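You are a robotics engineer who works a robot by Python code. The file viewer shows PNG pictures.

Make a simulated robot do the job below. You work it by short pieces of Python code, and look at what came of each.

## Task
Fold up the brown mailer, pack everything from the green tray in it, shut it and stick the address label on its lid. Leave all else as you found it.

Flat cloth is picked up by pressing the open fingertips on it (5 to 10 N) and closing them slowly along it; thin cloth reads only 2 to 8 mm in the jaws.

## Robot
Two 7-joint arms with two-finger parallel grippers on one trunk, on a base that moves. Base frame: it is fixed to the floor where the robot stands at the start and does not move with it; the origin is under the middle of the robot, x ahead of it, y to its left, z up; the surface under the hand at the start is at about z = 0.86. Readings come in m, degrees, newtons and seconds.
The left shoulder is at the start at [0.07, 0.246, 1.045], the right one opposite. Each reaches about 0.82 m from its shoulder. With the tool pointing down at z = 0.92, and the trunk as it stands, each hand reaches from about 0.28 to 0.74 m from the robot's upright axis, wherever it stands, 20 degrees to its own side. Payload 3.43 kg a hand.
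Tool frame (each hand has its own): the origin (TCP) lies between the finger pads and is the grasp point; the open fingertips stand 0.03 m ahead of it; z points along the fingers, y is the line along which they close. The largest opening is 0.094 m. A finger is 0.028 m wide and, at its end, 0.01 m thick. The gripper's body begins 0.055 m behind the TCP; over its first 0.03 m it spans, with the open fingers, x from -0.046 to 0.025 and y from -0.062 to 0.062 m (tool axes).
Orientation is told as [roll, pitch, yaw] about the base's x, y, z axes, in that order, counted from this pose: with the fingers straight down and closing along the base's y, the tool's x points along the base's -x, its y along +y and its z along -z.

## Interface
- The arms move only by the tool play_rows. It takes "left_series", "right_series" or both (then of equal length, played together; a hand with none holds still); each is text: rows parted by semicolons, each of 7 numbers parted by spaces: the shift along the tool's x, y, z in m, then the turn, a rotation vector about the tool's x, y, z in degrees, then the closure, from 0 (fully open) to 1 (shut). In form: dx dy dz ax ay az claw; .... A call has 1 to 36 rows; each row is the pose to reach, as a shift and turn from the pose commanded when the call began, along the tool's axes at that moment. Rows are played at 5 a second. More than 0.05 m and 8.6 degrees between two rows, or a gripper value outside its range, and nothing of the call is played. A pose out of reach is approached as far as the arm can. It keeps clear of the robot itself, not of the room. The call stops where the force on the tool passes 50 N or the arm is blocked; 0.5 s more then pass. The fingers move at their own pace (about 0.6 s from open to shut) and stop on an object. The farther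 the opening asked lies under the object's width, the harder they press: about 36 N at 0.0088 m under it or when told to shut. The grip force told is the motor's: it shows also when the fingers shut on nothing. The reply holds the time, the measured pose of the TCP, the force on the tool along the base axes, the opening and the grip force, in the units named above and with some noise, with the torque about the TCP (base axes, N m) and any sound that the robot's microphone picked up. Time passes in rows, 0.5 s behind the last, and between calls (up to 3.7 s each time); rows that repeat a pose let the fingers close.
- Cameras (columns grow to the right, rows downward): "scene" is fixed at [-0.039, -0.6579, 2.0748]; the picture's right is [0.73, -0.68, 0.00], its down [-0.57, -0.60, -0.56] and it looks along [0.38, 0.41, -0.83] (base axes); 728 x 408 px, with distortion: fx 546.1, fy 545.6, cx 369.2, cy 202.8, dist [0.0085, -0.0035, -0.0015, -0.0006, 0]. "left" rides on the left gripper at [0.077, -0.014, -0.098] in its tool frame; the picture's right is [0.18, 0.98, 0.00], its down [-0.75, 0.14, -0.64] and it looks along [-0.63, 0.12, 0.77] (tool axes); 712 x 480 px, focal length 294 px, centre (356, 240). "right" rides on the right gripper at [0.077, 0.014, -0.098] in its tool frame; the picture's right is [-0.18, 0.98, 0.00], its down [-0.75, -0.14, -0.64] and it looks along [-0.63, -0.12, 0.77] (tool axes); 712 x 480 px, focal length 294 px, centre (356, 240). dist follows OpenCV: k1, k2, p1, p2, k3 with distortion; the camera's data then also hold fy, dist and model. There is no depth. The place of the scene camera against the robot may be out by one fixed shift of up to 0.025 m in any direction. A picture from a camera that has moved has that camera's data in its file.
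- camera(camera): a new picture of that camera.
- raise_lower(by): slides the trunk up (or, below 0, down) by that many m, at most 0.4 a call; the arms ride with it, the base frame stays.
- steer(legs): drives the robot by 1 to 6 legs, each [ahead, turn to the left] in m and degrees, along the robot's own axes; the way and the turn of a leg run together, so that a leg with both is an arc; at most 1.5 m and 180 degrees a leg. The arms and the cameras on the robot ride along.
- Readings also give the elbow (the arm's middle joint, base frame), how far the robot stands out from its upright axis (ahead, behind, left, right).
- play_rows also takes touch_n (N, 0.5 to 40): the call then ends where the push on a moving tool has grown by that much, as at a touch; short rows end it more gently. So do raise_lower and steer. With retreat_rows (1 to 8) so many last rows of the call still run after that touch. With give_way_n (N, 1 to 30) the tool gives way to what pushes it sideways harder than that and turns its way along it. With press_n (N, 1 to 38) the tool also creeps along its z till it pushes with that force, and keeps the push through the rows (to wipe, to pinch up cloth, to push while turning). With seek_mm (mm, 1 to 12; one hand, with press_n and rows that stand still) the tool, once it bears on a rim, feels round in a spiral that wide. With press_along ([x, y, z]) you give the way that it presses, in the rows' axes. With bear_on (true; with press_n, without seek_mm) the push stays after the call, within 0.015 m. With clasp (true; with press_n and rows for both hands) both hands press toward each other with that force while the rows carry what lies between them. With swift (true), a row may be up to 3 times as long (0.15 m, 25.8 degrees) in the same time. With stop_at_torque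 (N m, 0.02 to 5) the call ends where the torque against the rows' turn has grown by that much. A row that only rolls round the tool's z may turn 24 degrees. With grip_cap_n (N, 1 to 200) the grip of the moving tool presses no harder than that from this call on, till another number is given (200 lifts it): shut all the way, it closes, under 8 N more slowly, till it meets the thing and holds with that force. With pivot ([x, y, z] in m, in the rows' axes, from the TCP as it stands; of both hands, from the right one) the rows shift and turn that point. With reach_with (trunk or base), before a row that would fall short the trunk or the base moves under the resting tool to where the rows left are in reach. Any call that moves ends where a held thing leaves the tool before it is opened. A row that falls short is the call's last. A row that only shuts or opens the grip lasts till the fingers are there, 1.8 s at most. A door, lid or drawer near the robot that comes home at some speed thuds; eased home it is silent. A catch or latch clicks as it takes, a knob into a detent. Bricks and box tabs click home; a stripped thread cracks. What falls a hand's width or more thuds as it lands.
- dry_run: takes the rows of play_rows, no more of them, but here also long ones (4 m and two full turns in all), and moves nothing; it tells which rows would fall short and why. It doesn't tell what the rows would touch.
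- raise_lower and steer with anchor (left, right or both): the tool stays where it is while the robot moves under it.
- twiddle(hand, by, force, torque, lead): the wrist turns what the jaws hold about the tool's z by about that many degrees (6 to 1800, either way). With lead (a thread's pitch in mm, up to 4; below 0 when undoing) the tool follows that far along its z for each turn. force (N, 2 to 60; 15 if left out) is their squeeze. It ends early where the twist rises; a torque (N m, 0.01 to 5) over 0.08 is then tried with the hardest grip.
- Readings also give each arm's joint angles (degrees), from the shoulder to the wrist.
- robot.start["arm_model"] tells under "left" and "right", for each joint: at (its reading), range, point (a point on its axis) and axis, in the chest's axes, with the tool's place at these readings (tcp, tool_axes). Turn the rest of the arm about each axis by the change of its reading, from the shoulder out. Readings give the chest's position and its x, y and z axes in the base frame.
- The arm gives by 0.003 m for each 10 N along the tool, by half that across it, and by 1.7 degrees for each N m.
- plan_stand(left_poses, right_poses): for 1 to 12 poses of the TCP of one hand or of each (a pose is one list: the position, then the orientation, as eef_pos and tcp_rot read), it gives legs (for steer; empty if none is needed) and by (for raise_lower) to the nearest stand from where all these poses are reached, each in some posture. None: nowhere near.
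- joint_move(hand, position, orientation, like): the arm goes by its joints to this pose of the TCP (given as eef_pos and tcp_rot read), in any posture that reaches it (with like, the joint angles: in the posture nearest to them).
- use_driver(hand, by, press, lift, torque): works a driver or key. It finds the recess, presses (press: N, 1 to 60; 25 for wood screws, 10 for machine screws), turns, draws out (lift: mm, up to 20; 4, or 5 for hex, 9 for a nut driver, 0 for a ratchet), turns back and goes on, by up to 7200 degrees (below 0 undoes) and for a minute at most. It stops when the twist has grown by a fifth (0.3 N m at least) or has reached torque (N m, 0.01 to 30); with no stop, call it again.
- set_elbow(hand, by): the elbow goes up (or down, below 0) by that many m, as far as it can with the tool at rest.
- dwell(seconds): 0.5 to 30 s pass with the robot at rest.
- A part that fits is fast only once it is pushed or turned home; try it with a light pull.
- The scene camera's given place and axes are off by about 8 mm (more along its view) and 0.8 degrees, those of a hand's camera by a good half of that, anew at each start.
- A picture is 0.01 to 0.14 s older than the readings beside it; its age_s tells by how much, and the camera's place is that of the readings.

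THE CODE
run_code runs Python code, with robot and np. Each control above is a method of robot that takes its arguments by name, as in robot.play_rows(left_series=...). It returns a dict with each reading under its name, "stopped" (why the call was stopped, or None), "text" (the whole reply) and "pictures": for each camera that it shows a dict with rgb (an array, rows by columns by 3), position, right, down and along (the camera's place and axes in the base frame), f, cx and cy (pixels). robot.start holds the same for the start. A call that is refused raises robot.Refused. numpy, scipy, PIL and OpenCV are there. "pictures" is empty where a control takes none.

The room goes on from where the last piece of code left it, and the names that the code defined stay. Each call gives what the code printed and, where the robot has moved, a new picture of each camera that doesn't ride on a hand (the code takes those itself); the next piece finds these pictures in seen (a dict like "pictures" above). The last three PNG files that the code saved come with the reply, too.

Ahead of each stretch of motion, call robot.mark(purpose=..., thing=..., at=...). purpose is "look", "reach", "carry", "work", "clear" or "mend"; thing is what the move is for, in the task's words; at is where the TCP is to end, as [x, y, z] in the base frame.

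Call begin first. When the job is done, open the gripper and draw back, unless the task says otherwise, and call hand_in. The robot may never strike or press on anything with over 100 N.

Request:
begin()

```text
The code runs in /workdir/runs/start0.
time: 0.0
left_eef_pos: [0.5652, 0.1555, 1.0724]
left_tcp_rot: [0.0, 0.0, 0.0]
left_ft_force: [-0.4, 0.4, 0.1]
left_wrist_torque: [0.0, -0.01, 0.0]
left_finger_gap: 0.0939
left_grasp_force: 0.0
left_joint angles: [149.7, 0.0, 15.9, 68.9, 22.0, -98.2, 45.0]
left_elbow: [0.2435, 0.2369, 1.282]
right_eef_pos: [0.4224, -0.2451, 1.0441]
right_tcp_rot: [0.0, 0.0, -0.1]
right_ft_force: [0.7, -0.6, -0.4]
right_wrist_torque: [-0.04, 0.01, 0.0]
right_finger_gap: 0.0939
right_grasp_force: 0.0
right_joint angles: [156.1, 52.1, 45.6, 111.6, 91.9, 110.1, -171.2]
right_elbow: [0.1667, -0.4612, 1.2147]
trunk travel left (down, up): [-0.625, 0.215]
robot x, y, heading: [0.0011, 0.0, -0.3]
stands out: [0.626, 0.272, 0.309, 0.541]
chest position: [0.0003, 0.0, 1.0441]
chest axes: [[1.0, 0.0, -0.0001], [0.0, 1.0, 0.0001], [0.0001, -0.0001, 1.0]]
at 0 s; pictures: scene
```

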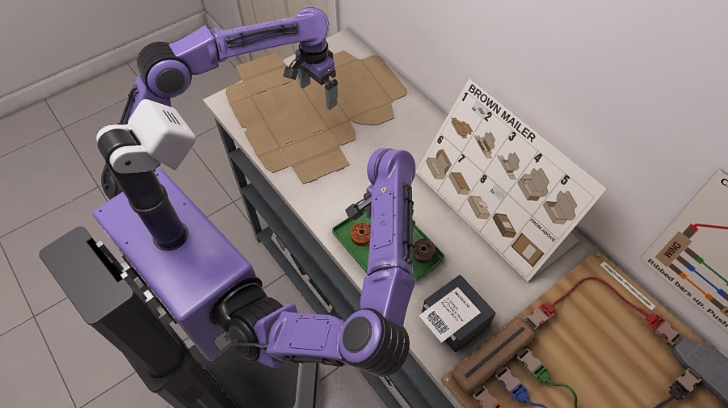

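```python
from PIL import Image
import cv2, json
print(robot.start.keys())
print(robot.start['arm_model'])
def save(p,name,s=1,crop=None):
    im=Image.fromarray(p['rgb'])
    if crop: im=im.crop(crop)
    if s!=1: im=im.resize((int(im.width*s),int(im.height*s)),Image.LANCZOS)
    im.save(name)
P={}
for c in ['scene','left','right']:
    r=robot.camera(camera=c)
    P[c]=r['pictures'][c]
    print({k:v for k,v in P[c].items() if k!='rgb'})
save(P['scene'],'s.png',2.5)
save(P['left'],'l.png',2)
save(P['right'],'r.png',2)
```

```text
dict_keys(['stopped', 'text', 'time', 'left_eef_pos', 'left_tcp_rot', 'left_ft_force', 'left_wrist_torque', 'left_finger_gap', 'left_grasp_force', 'left_joint angles', 'left_elbow', 'right_eef_pos', 'right_tcp_rot', 'right_ft_force', 'right_wrist_torque', 'right_finger_gap', 'right_grasp_force', 'right_joint angles', 'right_elbow', 'trunk travel left (down, up)', 'robot x, y, heading', 'stands out', 'chest position', 'chest axes', 'pictures', 'arm_model'])
{'left': {'at': [149.66, -0.01, 15.9, 68.95, 21.96, -98.15, 44.96], 'range': [[-66.0, 170.0], [-23.0, 147.0], [-147.0, 147.0], [2.0, 144.0], [-164.0, 164.0], [-164.0, 164.0], [-172.0, 172.0]], 'point': [[0.0699, 0.1772, 0.0001], [0.0699, 0.2464, 0.0001], [0.1137, 0.2464, 0.075], [0.2407, 0.2382, 0.2355], [0.3482, 0.2138, 0.2493], [0.5656, 0.1556, 0.2167], [0.5656, 0.1556, 0.1617]], 'axis': [[0.0, -1.0, 0.0001], [-0.8631, 0.0, 0.5051], [-0.5051, 0.0001, -0.8631], [0.2365, 0.9617, -0.1383], [-0.9561, 0.2557, 0.1433], [-0.612, -0.6127, 0.5], [-0.0004, 0.0002, 1.0]], 'slides': [False, False, False, False, False, False, False], 'tcp': [0.5657, 0.1556, 0.0267], 'tool_axes': [[-1.0, 0.0, -0.0004], [0.0, 1.0, -0.0002], [0.0004, -0.0002, -1.0]]}, 'right': {'at': [156.14, 52.06, 45.57, 111.64, 91.88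, 110.13, -171.23], 'range': [[-66.0, 170.0], [-23.0, 147.0], [-147.0, 147.0], [2.0, 144.0], [-164.0, 164.0], [-164.0, 164.0], [-172.0, 172.0]], 'point': [[0.0699, -0.177, 0.0001], [0.0699, -0.2462, 0.0001], [0.0915, -0.3147, 0.049], [0.1676, -0.4615, 0.1698], [0.2605, -0.4036, 0.1887], [0.4231, -0.2446, 0.1906], [0.4231, -0.2446, 0.1356]], 'axis': [[0.0, -1.0, 0.0001], [0.9146, 0.0, -0.4044], [0.2487, -0.7886, 0.5624], [-0.4298, 0.4305, 0.7937], [0.7151, 0.699, 0.0081], [-0.1316, 0.8561, -0.4998], [0.0, 0.0004, -1.0]], 'slides': [False, False, False, False, False, False, False], 'tcp': [0.4231, -0.2446, 0.0006], 'tool_axes': [[-1.0, 0.0005, 0.0], [0.0005, 1.0, 0.0004], [0.0, 0.0004, -1.0]]}}
{'position': array([-0.039 , -0.6579,  2.0748]), 'right': array([ 0.7294, -0.6841,  0.    ]), 'down': array([-0.5673, -0.6049, -0.5588]), 'along': array([ 0.3823,  0.4076, -0.8293]), 'f': 546.1, 'cx': 369.2, 'cy': 202.8, 'fy': 545.6, 'dist': array([ 0.0085, -0.0035, -0.0015, -0.0006,  0.    ]), 'model': 'radial', 'age_s': 0.094}
{'position': array([0.4897, 0.1428, 1.1689]), 'right': array([-1.841e-01,  9.829e-01,  7.000e-04]), 'down': array([0.7543, 0.1408, 0.6413]), 'along': array([ 0.6303,  0.1186, -0.7673]), 'f': 293.9, 'cx': 356.0, 'cy': 240.0, 'age_s': 0.049}
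{'position': array([ 0.3463, -0.2299,  1.1419]), 'right': array([1.845e-01, 9.828e-01, 8.000e-04]), 'down': array([ 0.7532, -0.1419,  0.6423]), 'along': array([ 0.6315, -0.1178, -0.7664]), 'f': 293.9, 'cx': 356.0, 'cy': 240.0, 'age_s': 0.03}
at 0 s; pictures: s.png, l.png, r.png
```

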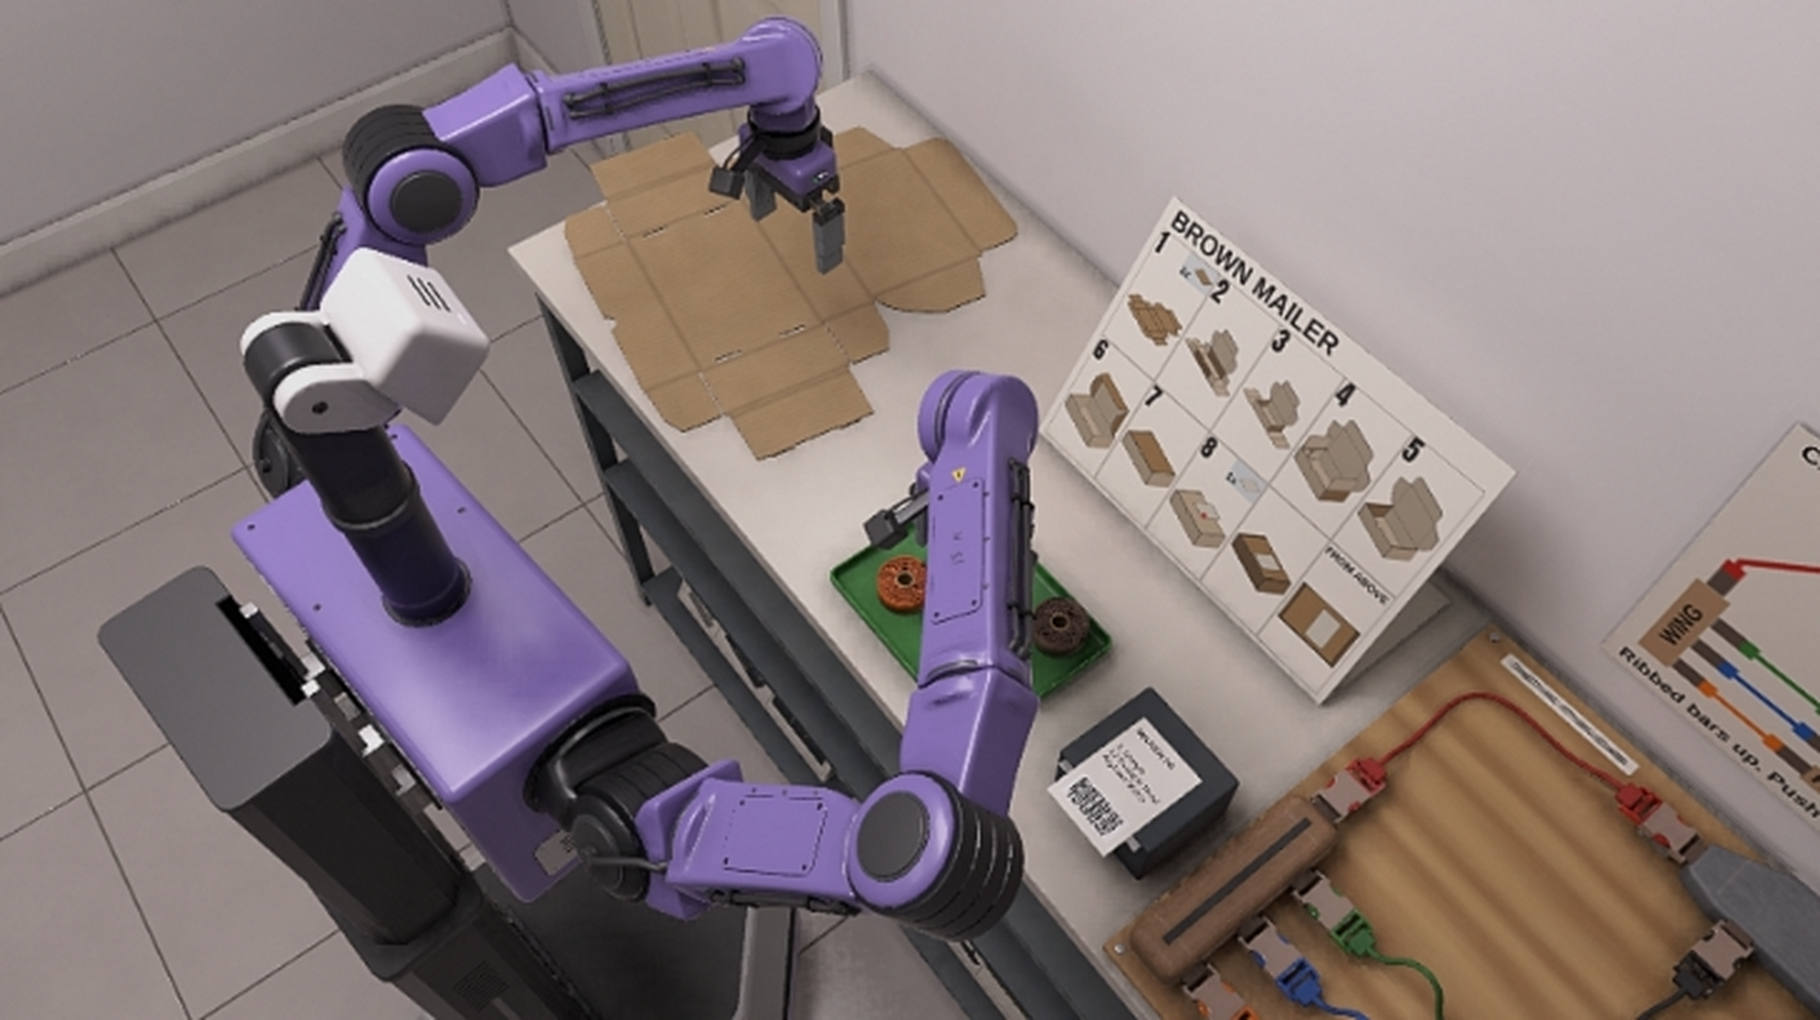

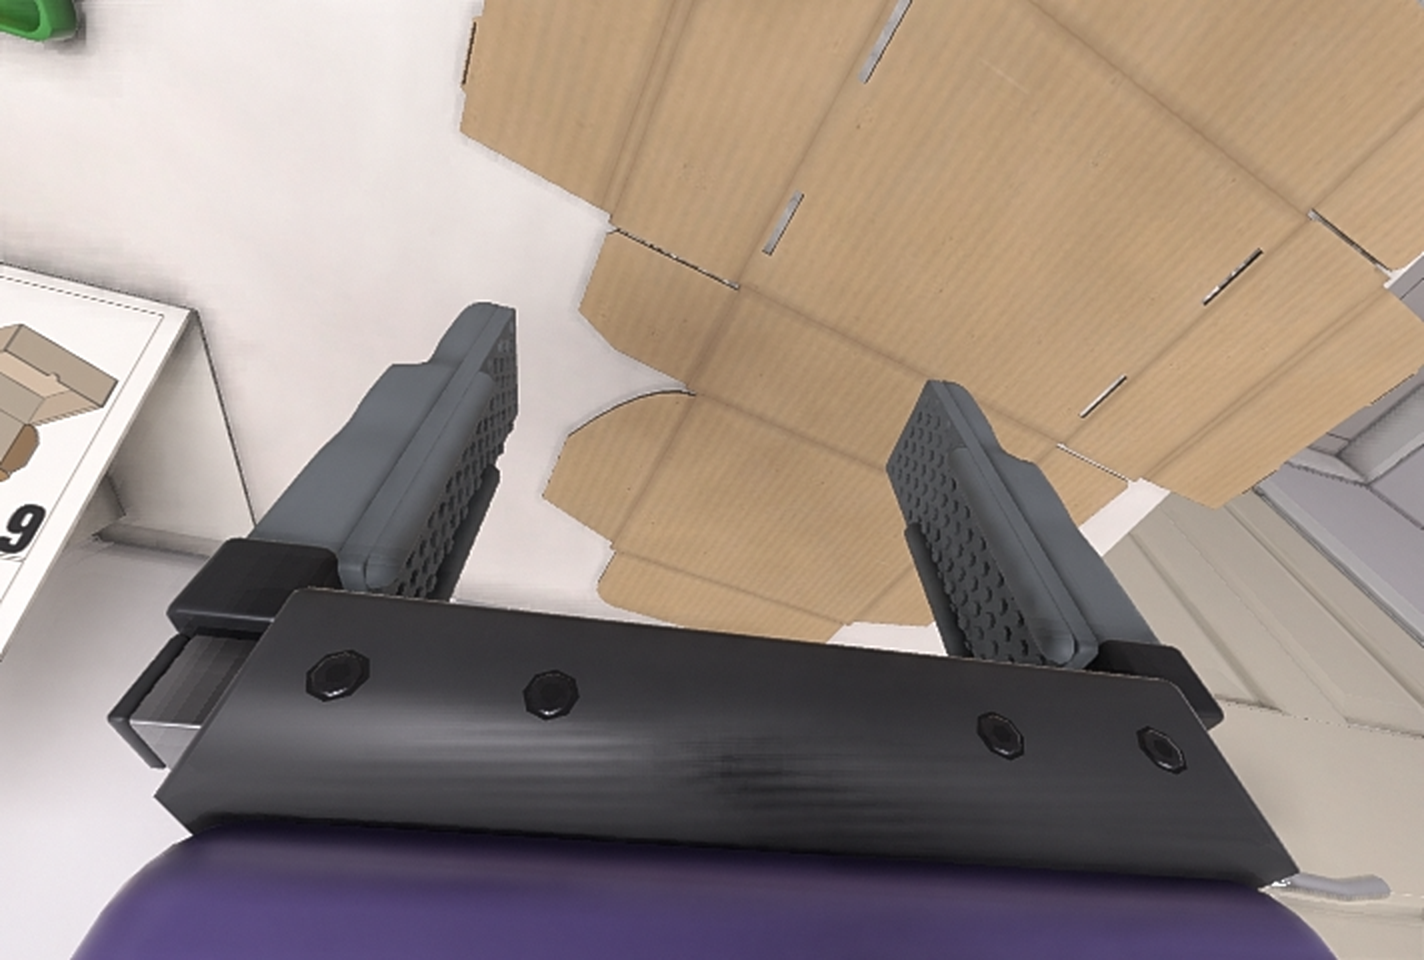

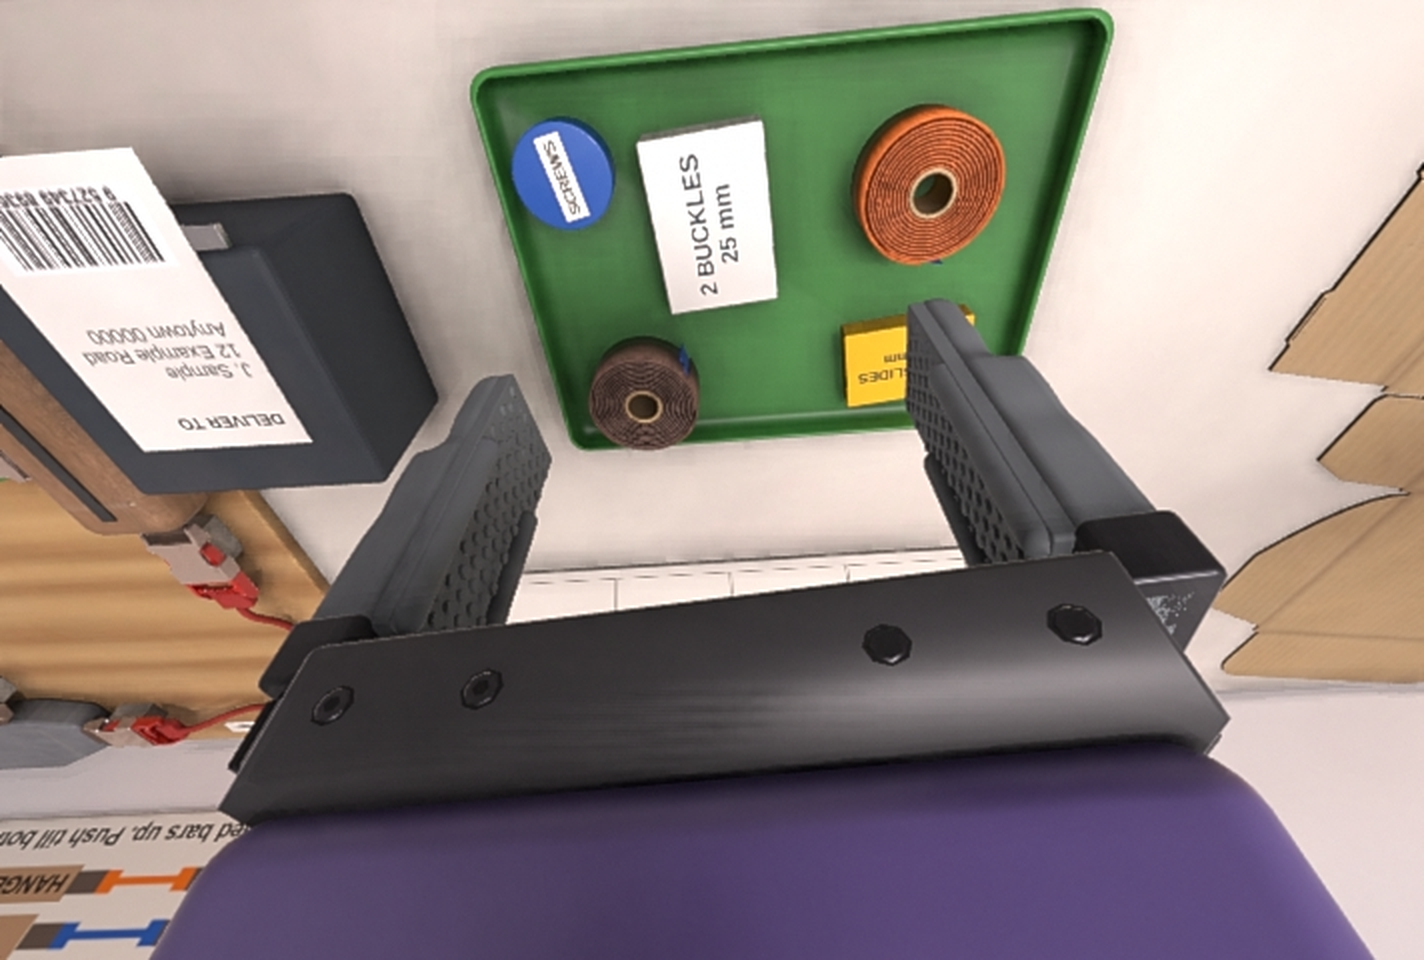

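```python
def avg(c,n=8):
    ps=[robot.camera(camera=c)['pictures'][c] for i in range(n)]
    p=dict(ps[-1]); p['rgb']=np.mean([q['rgb'].astype(float) for q in ps],0).round().astype(np.uint8)
    return p
S0=avg('scene',12)
src=np.float32([[1175,197],[1516,472],[1321,703],[1042,430]])/2.5
dst=np.float32([[0,0],[1600,0],[1600,1100],[0,1100]])
H=cv2.getPerspectiveTransform(src,dst)
Image.fromarray(cv2.warpPerspective(S0['rgb'],H,(1600,1100),flags=cv2.INTER_CUBIC)).save('sheet.png')
def proj(p,X):
    X=np.asarray(X,float); d=X-p['position']
    x=d@p['right']; y=d@p['down']; z=d@p['along']
    x=x/z;y=y/z
    if 'dist' in p:
        k1,k2,p1,p2,k3=p['dist']; r2=x*x+y*y
        f=1+k1*r2+k2*r2*r2+k3*r2**3
        x,y=x*f+2*p1*x*y+p2*(r2+2*x*x), y*f+p1*(r2+2*y*y)+2*p2*x*y
    u=p['f']*x+p['cx']; v=p.get('fy',p['f'])*y+p['cy']
    u=np.where(z>0.01,u,-1e4)
    return np.stack([u,v],-1)
def ray(p,u,v):
    x=(u-p['cx'])/p['f']; y=(v-p['cy'])/p.get('fy',p['f'])
    if 'dist' in p:
        K=np.array([[p['f'],0,p['cx']],[0,p['fy'],p['cy']],[0,0,1]])
        x,y=cv2.undistortPoints(np.array([[[u,v]]],float),K,np.array(p['dist'],float))[0,0]
    d=p['along']+x*p['right']+y*p['down']
    return d/np.linalg.norm(d)
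def hit(p,u,v,z):
    d=ray(p,u,v); t=(z-p['position'][2])/d[2]
    return p['position']+t*d
def ortho(p,z,x0,x1,y0,y1,res=0.0006,name=None,grid=0.05):
    # picture: up = +x, left = +y
    xs=np.arange(x1,x0,-res); ys=np.arange(y1,y0,-res)
    Y,X=np.meshgrid(ys,xs)
    uv=proj(p,np.stack([X,Y,np.full_like(X,z)],-1)).astype(np.float32)
    im=cv2.remap(p['rgb'],uv[...,0],uv[...,1],cv2.INTER_CUBIC)
    im=np.ascontiguousarray(im)
    if grid:
        ov=im.copy()
        for gx in np.arange(np.ceil(x0/grid)*grid,x1,grid):
            r=int(round((x1-gx)/res)); cv2.line(ov,(0,r),(im.shape[1],r),(0,0,255),1); cv2.putText(im,'%.2f'%gx,(2,r-2),0,0.5,(255,0,0),1); cv2.putText(ov,'%.2f'%gx,(2,r-2),0,0.5,(255,0,0),1)
        for gy in np.arange(np.ceil(y0/grid)*grid,y1,grid):
            c=int(round((y1-gy)/res)); cv2.line(ov,(c,0),(c,im.shape[0]),(0,0,255),1); cv2.putText(im,'%.2f'%gy,(c+2,14),0,0.5,(255,0,0),1); cv2.putText(ov,'%.2f'%gy,(c+2,14),0,0.5,(255,0,0),1)
        im=cv2.addWeighted(im,0.7,ov,0.3,0)
    if name: Image.fromarray(im).save(name)
    return im
L0=avg('left',4); R0=avg('right',4)
ortho(S0,0.86,0.25,1.0,-0.2,0.65,name='o_s.png')
ortho(L0,0.86,0.25,1.0,-0.2,0.65,name='o_l.png')
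```

```text
at 0 s; pictures: sheet.png, o_s.png, o_l.png
```

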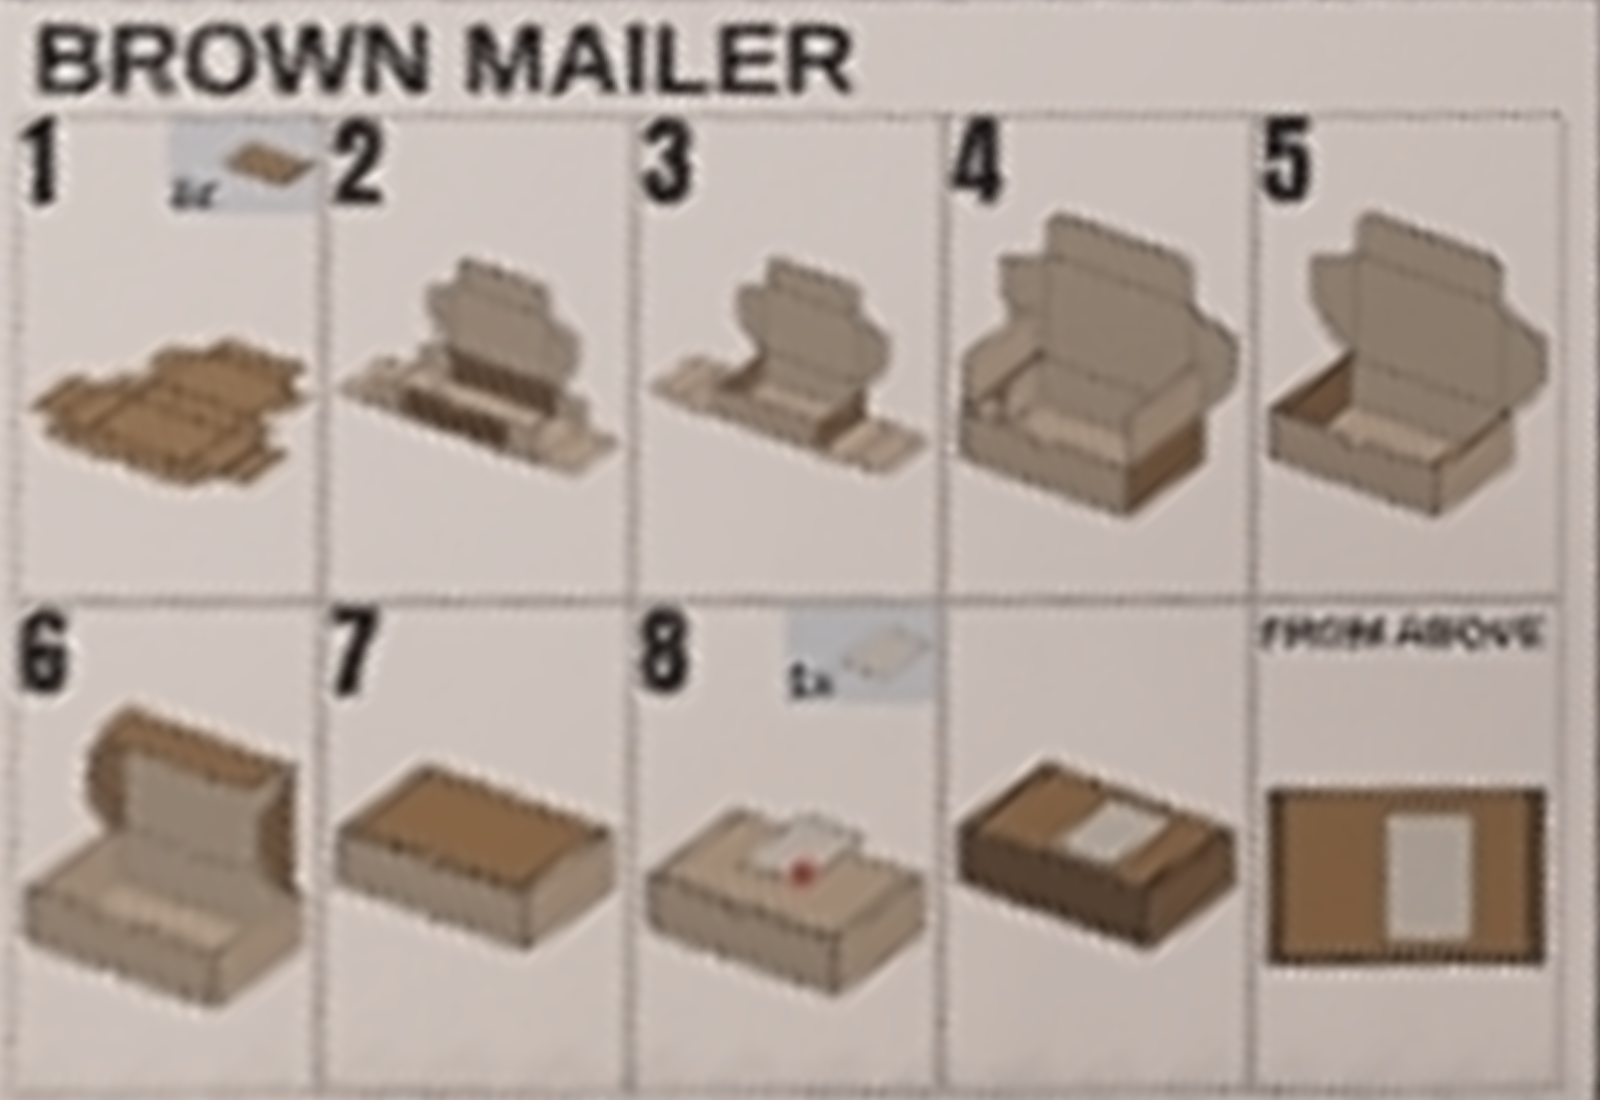

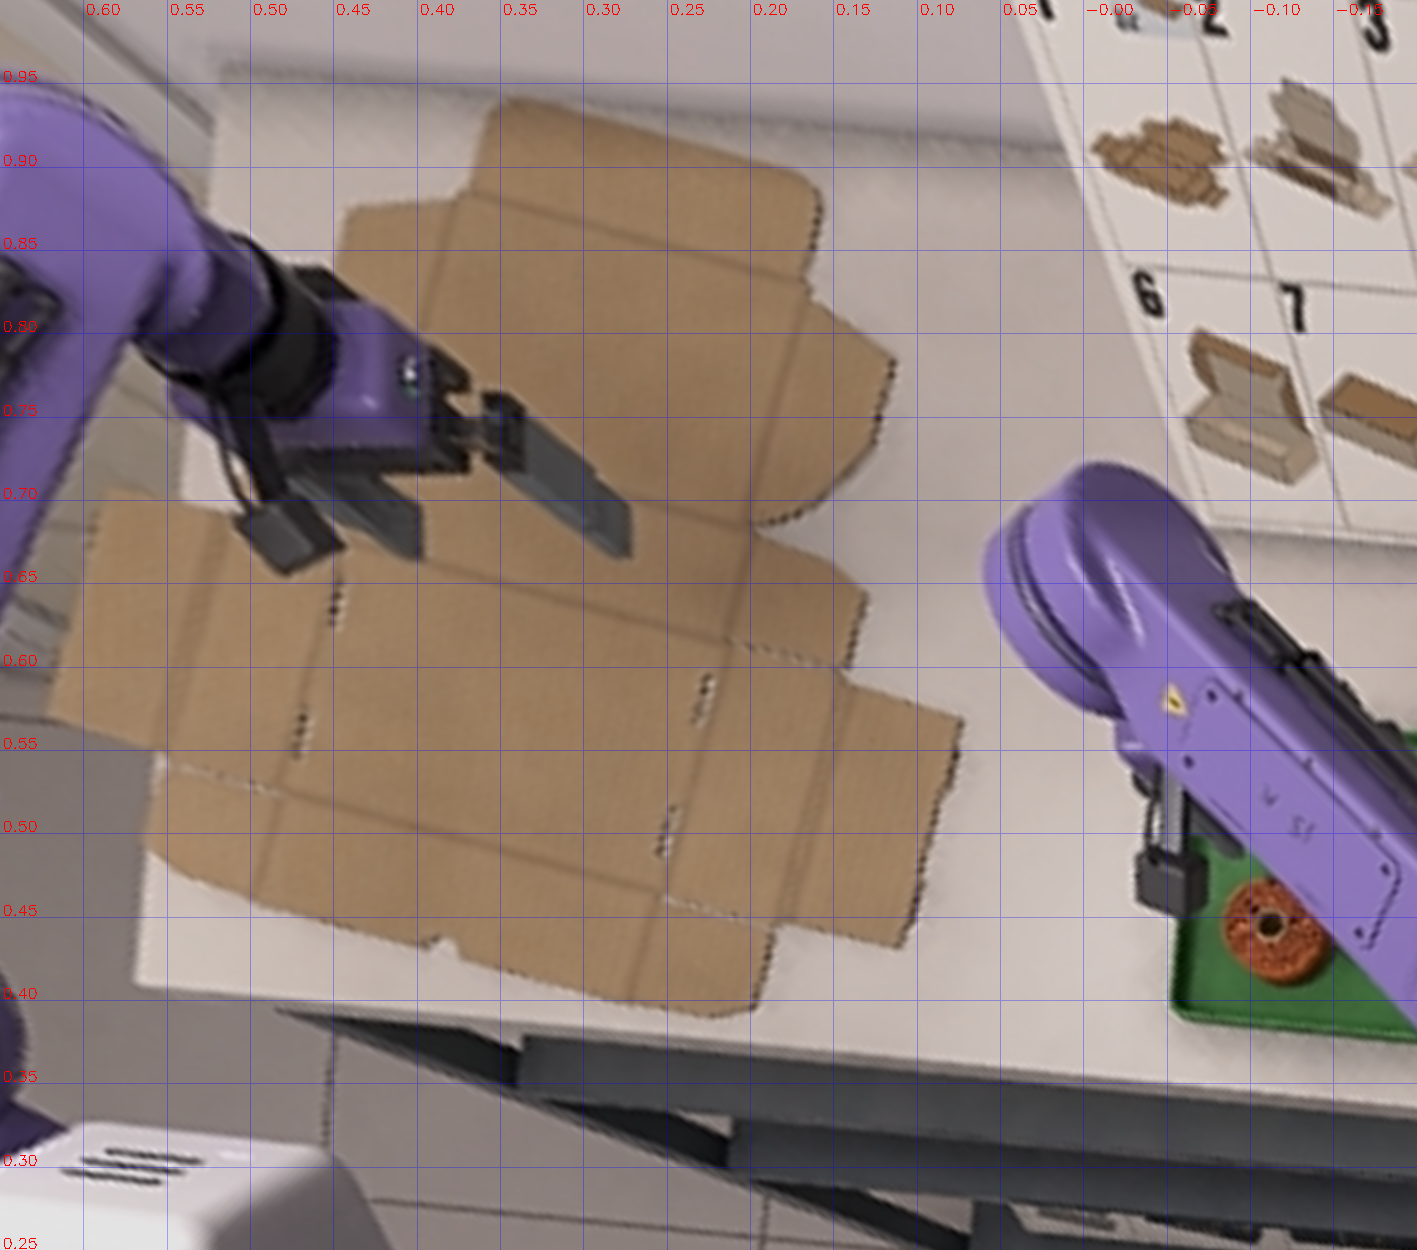

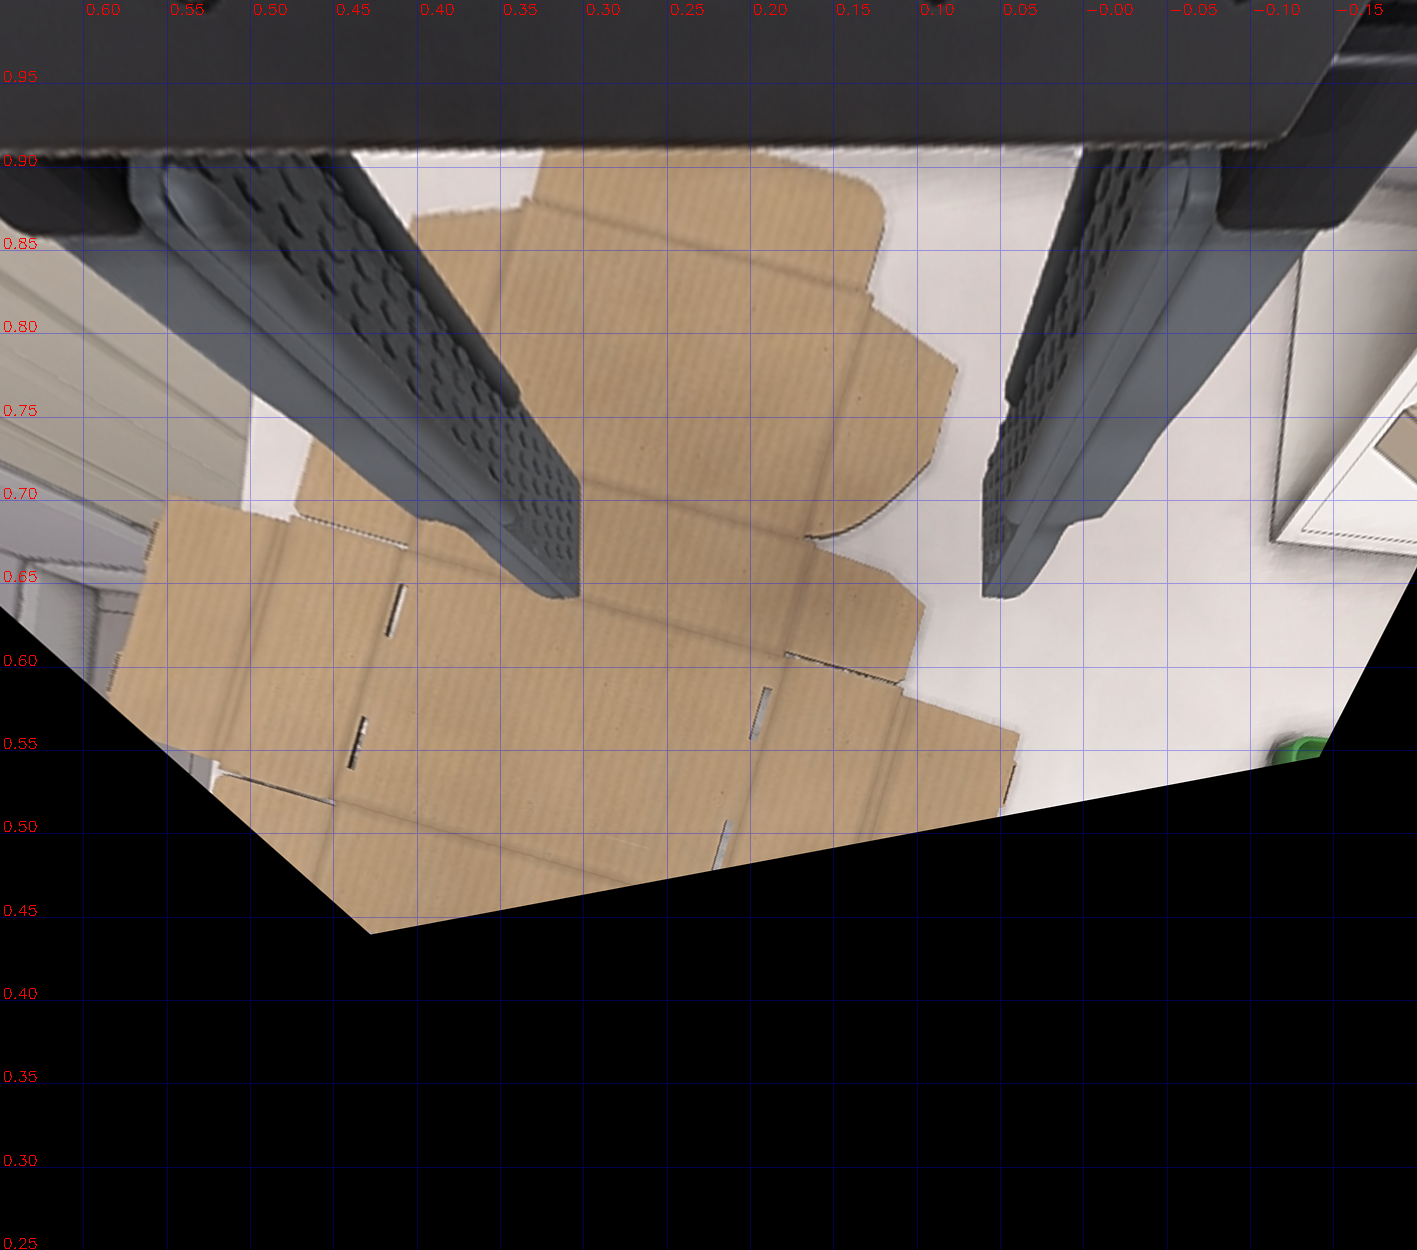

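```python
save(L0,'a.png',5,(200,0,480,320))
save(R0,'b.png',6,(560,40,712,360))
save(S0,'c.png',7,(200,30,420,200))
```

```text
at 0 s; pictures: a.png, b.png, c.png
```

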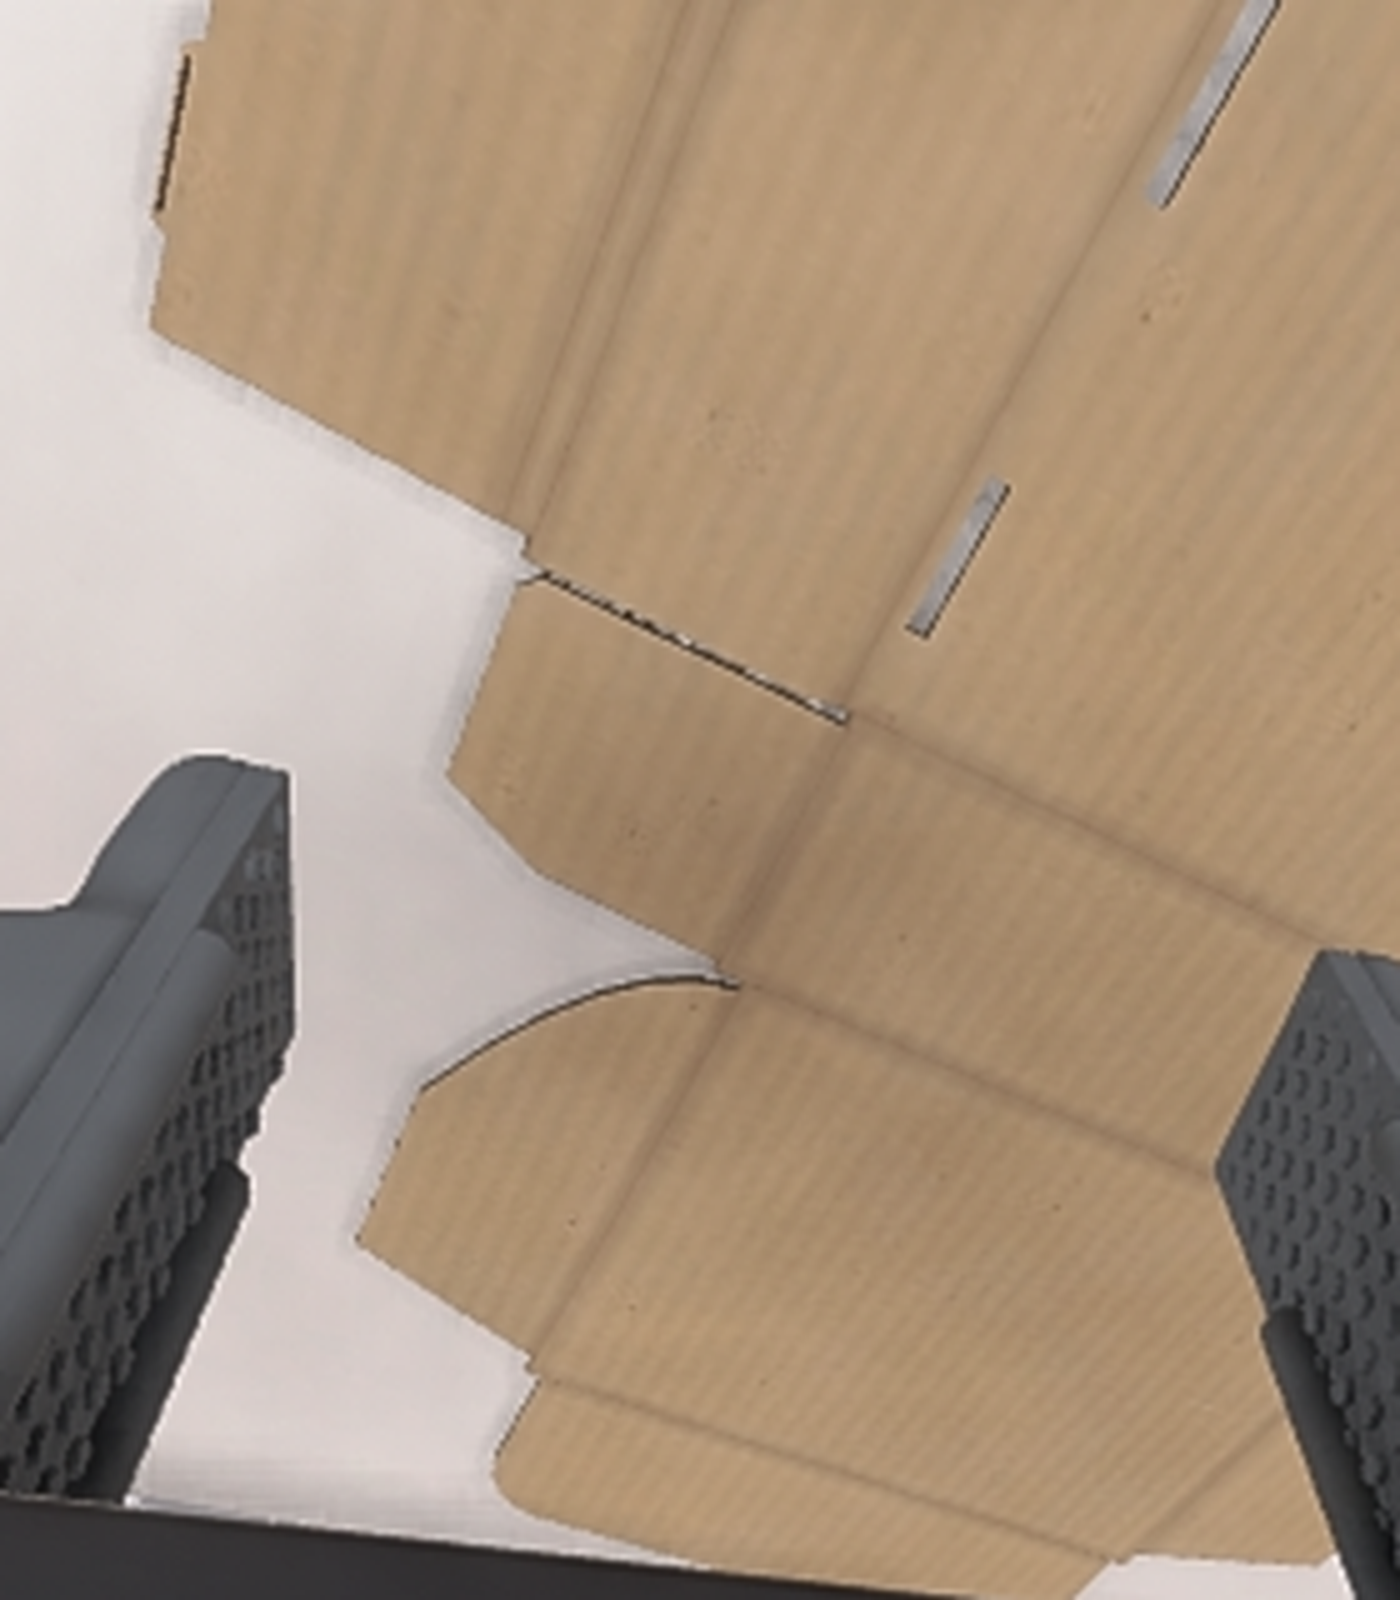

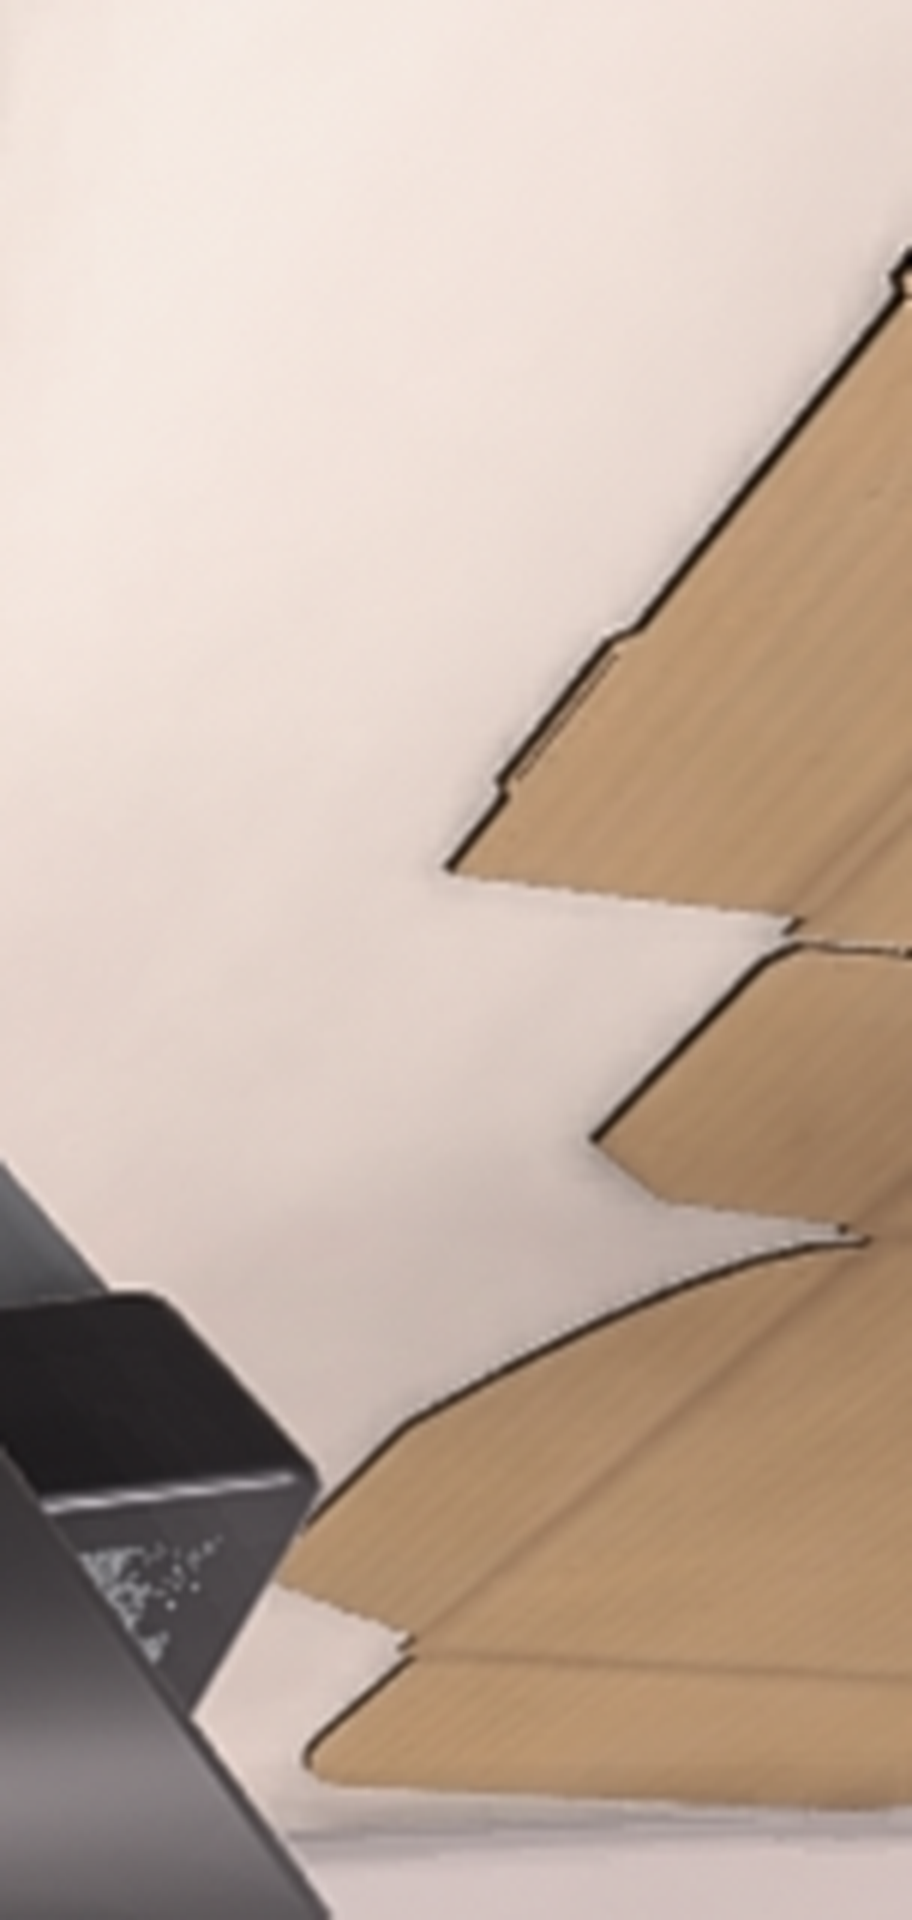

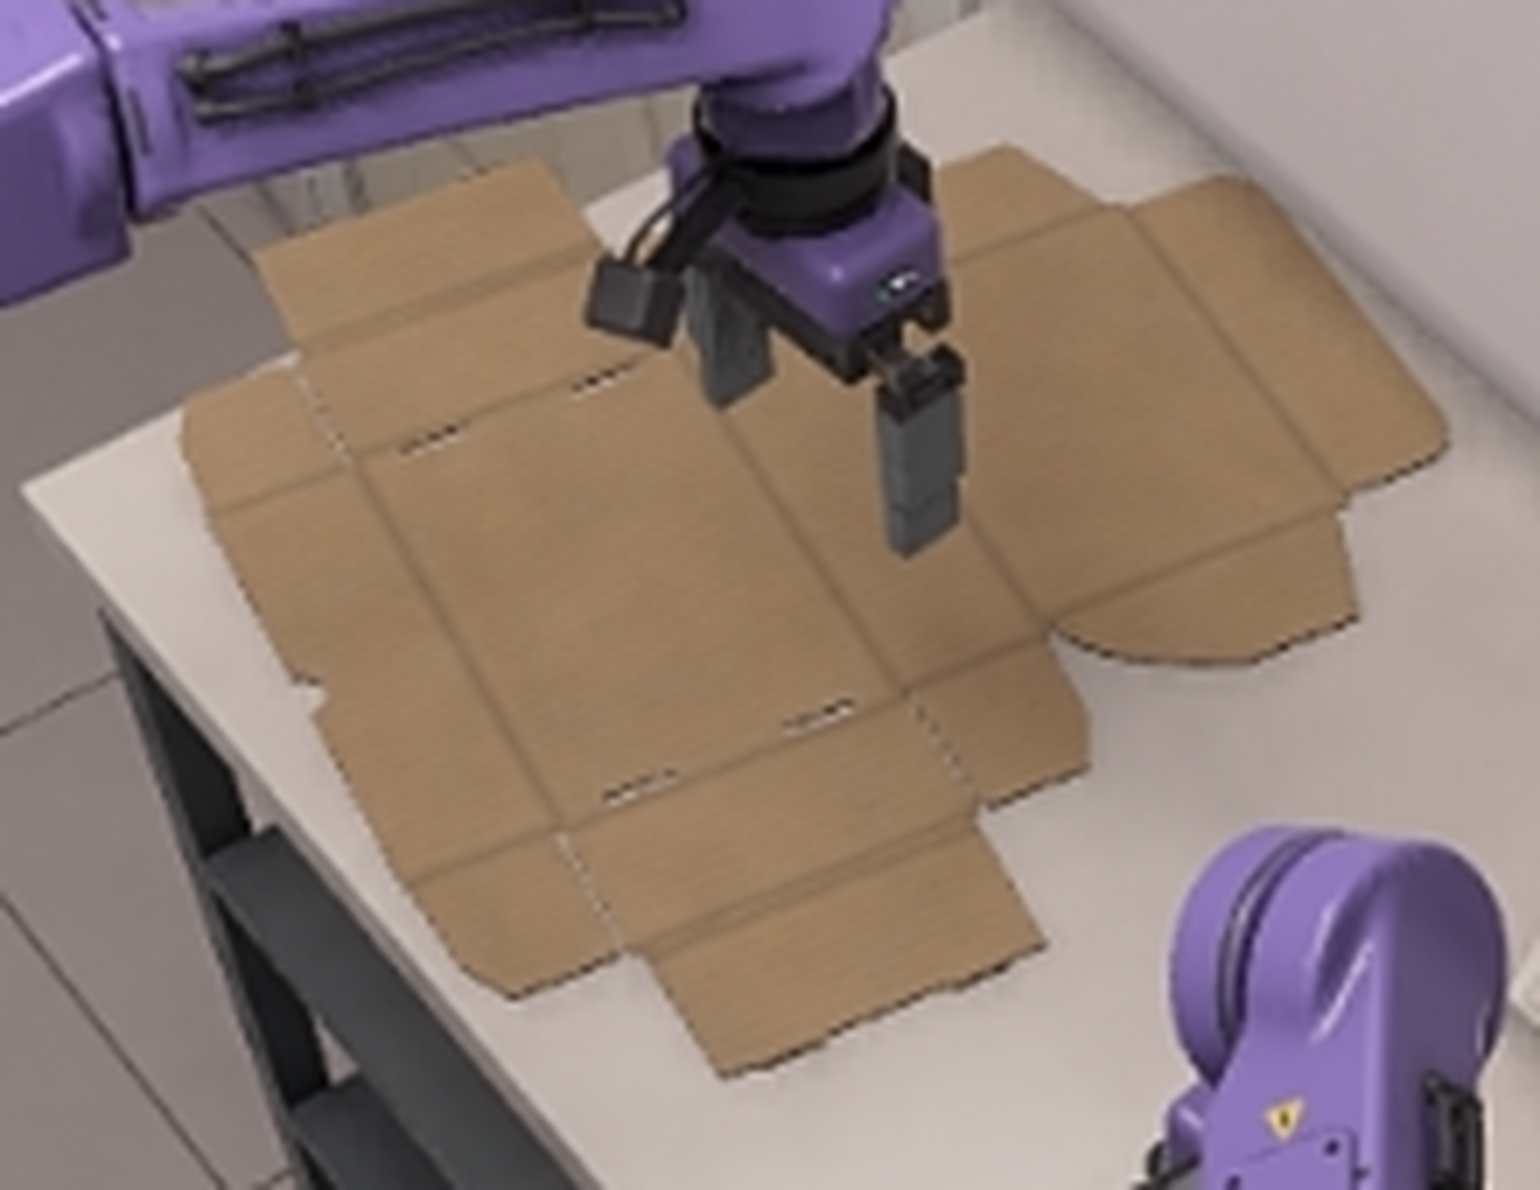

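```python
def tri(obs):
    A=np.zeros((3,3));b=np.zeros(3)
    for p,u,v in obs:
        d=ray(p,u,v);M=np.eye(3)-np.outer(d,d);A+=M;b+=M@p['position']
    X=np.linalg.solve(A,b)
    err=[np.linalg.norm(np.cross(X-p['position'],ray(p,u,v))) for p,u,v in obs]
    return X,np.round(err,4)
np.set_printoptions(precision=4,suppress=True,linewidth=150)
F=[((151,327),(452,872),(1046,943)),((447,772),(597,1140),(1088,766)),((538,875),(662,1200),(1088,712)),((422,1090),(410,1424),(1250,660)),((357,1242),(277,1582),(1358,616)),((738,987),(868,1241),(1052,625)),((540,1380),(412,1658),(1347,492)),((524,537),(800,918),(977,820))]
for l,r,s in F:
    X,e=tri([(L0,200+l[0]/5,l[1]/5),(R0,560+r[0]/6,40+r[1]/6)])
    print(X,e,hit(L0,200+l[0]/5,l[1]/5,0.862),hit(R0,560+r[0]/6,40+r[1]/6,0.862),hit(S0,200+s[0]/7,30+s[1]/7,0.862))
ortho(R0,0.86,0.3,0.8,-0.6,0.2,name='o_r.png')
save(L0,'a.png',5,(440,0,712,320))
```

```text
[0.5596 0.0391 0.8594] [0.0004 0.0004] [0.5594 0.0397 0.862 ] [0.5571 0.0366 0.862 ] [0.5679 0.0704 0.862 ]
[0.6358 0.096  0.8575] [0.0015 0.0015] [0.6352 0.0961 0.862 ] [0.6294 0.0907 0.862 ] [0.6428 0.1275 0.862 ]
[0.6572 0.1179 0.8569] [0.0018 0.0018] [0.6564 0.1177 0.862 ] [0.6493 0.1113 0.862 ] [0.6628 0.1494 0.862 ]
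[0.7236 0.0935 0.8571] [0.0022 0.0022] [0.7225 0.0934 0.862 ] [0.7138 0.0871 0.862 ] [0.7324 0.124  0.862 ]
[0.7751 0.0782 0.8623] [0.0024 0.0024] [0.7784 0.0771 0.862 ] [0.7714 0.0774 0.862 ] [0.7834 0.1105 0.862 ]
[0.6793 0.1688 0.8559] [0.0017 0.0017] [0.6774 0.1678 0.862 ] [0.67   0.1598 0.862 ] [0.6846 0.1961 0.862 ]
[0.8269 0.1325 0.8567] [0.0028 0.0028] [0.8251 0.1318 0.862 ] [0.8129 0.124  0.862 ] [0.8312 0.1659 0.862 ]
[0.584  0.1088 0.8572] [0.0007 0.0007] [0.5832 0.1091 0.862 ] [0.5793 0.1031 0.862 ] [0.59   0.1372 0.862 ]
at 0 s; pictures: o_r.png, a.png
```

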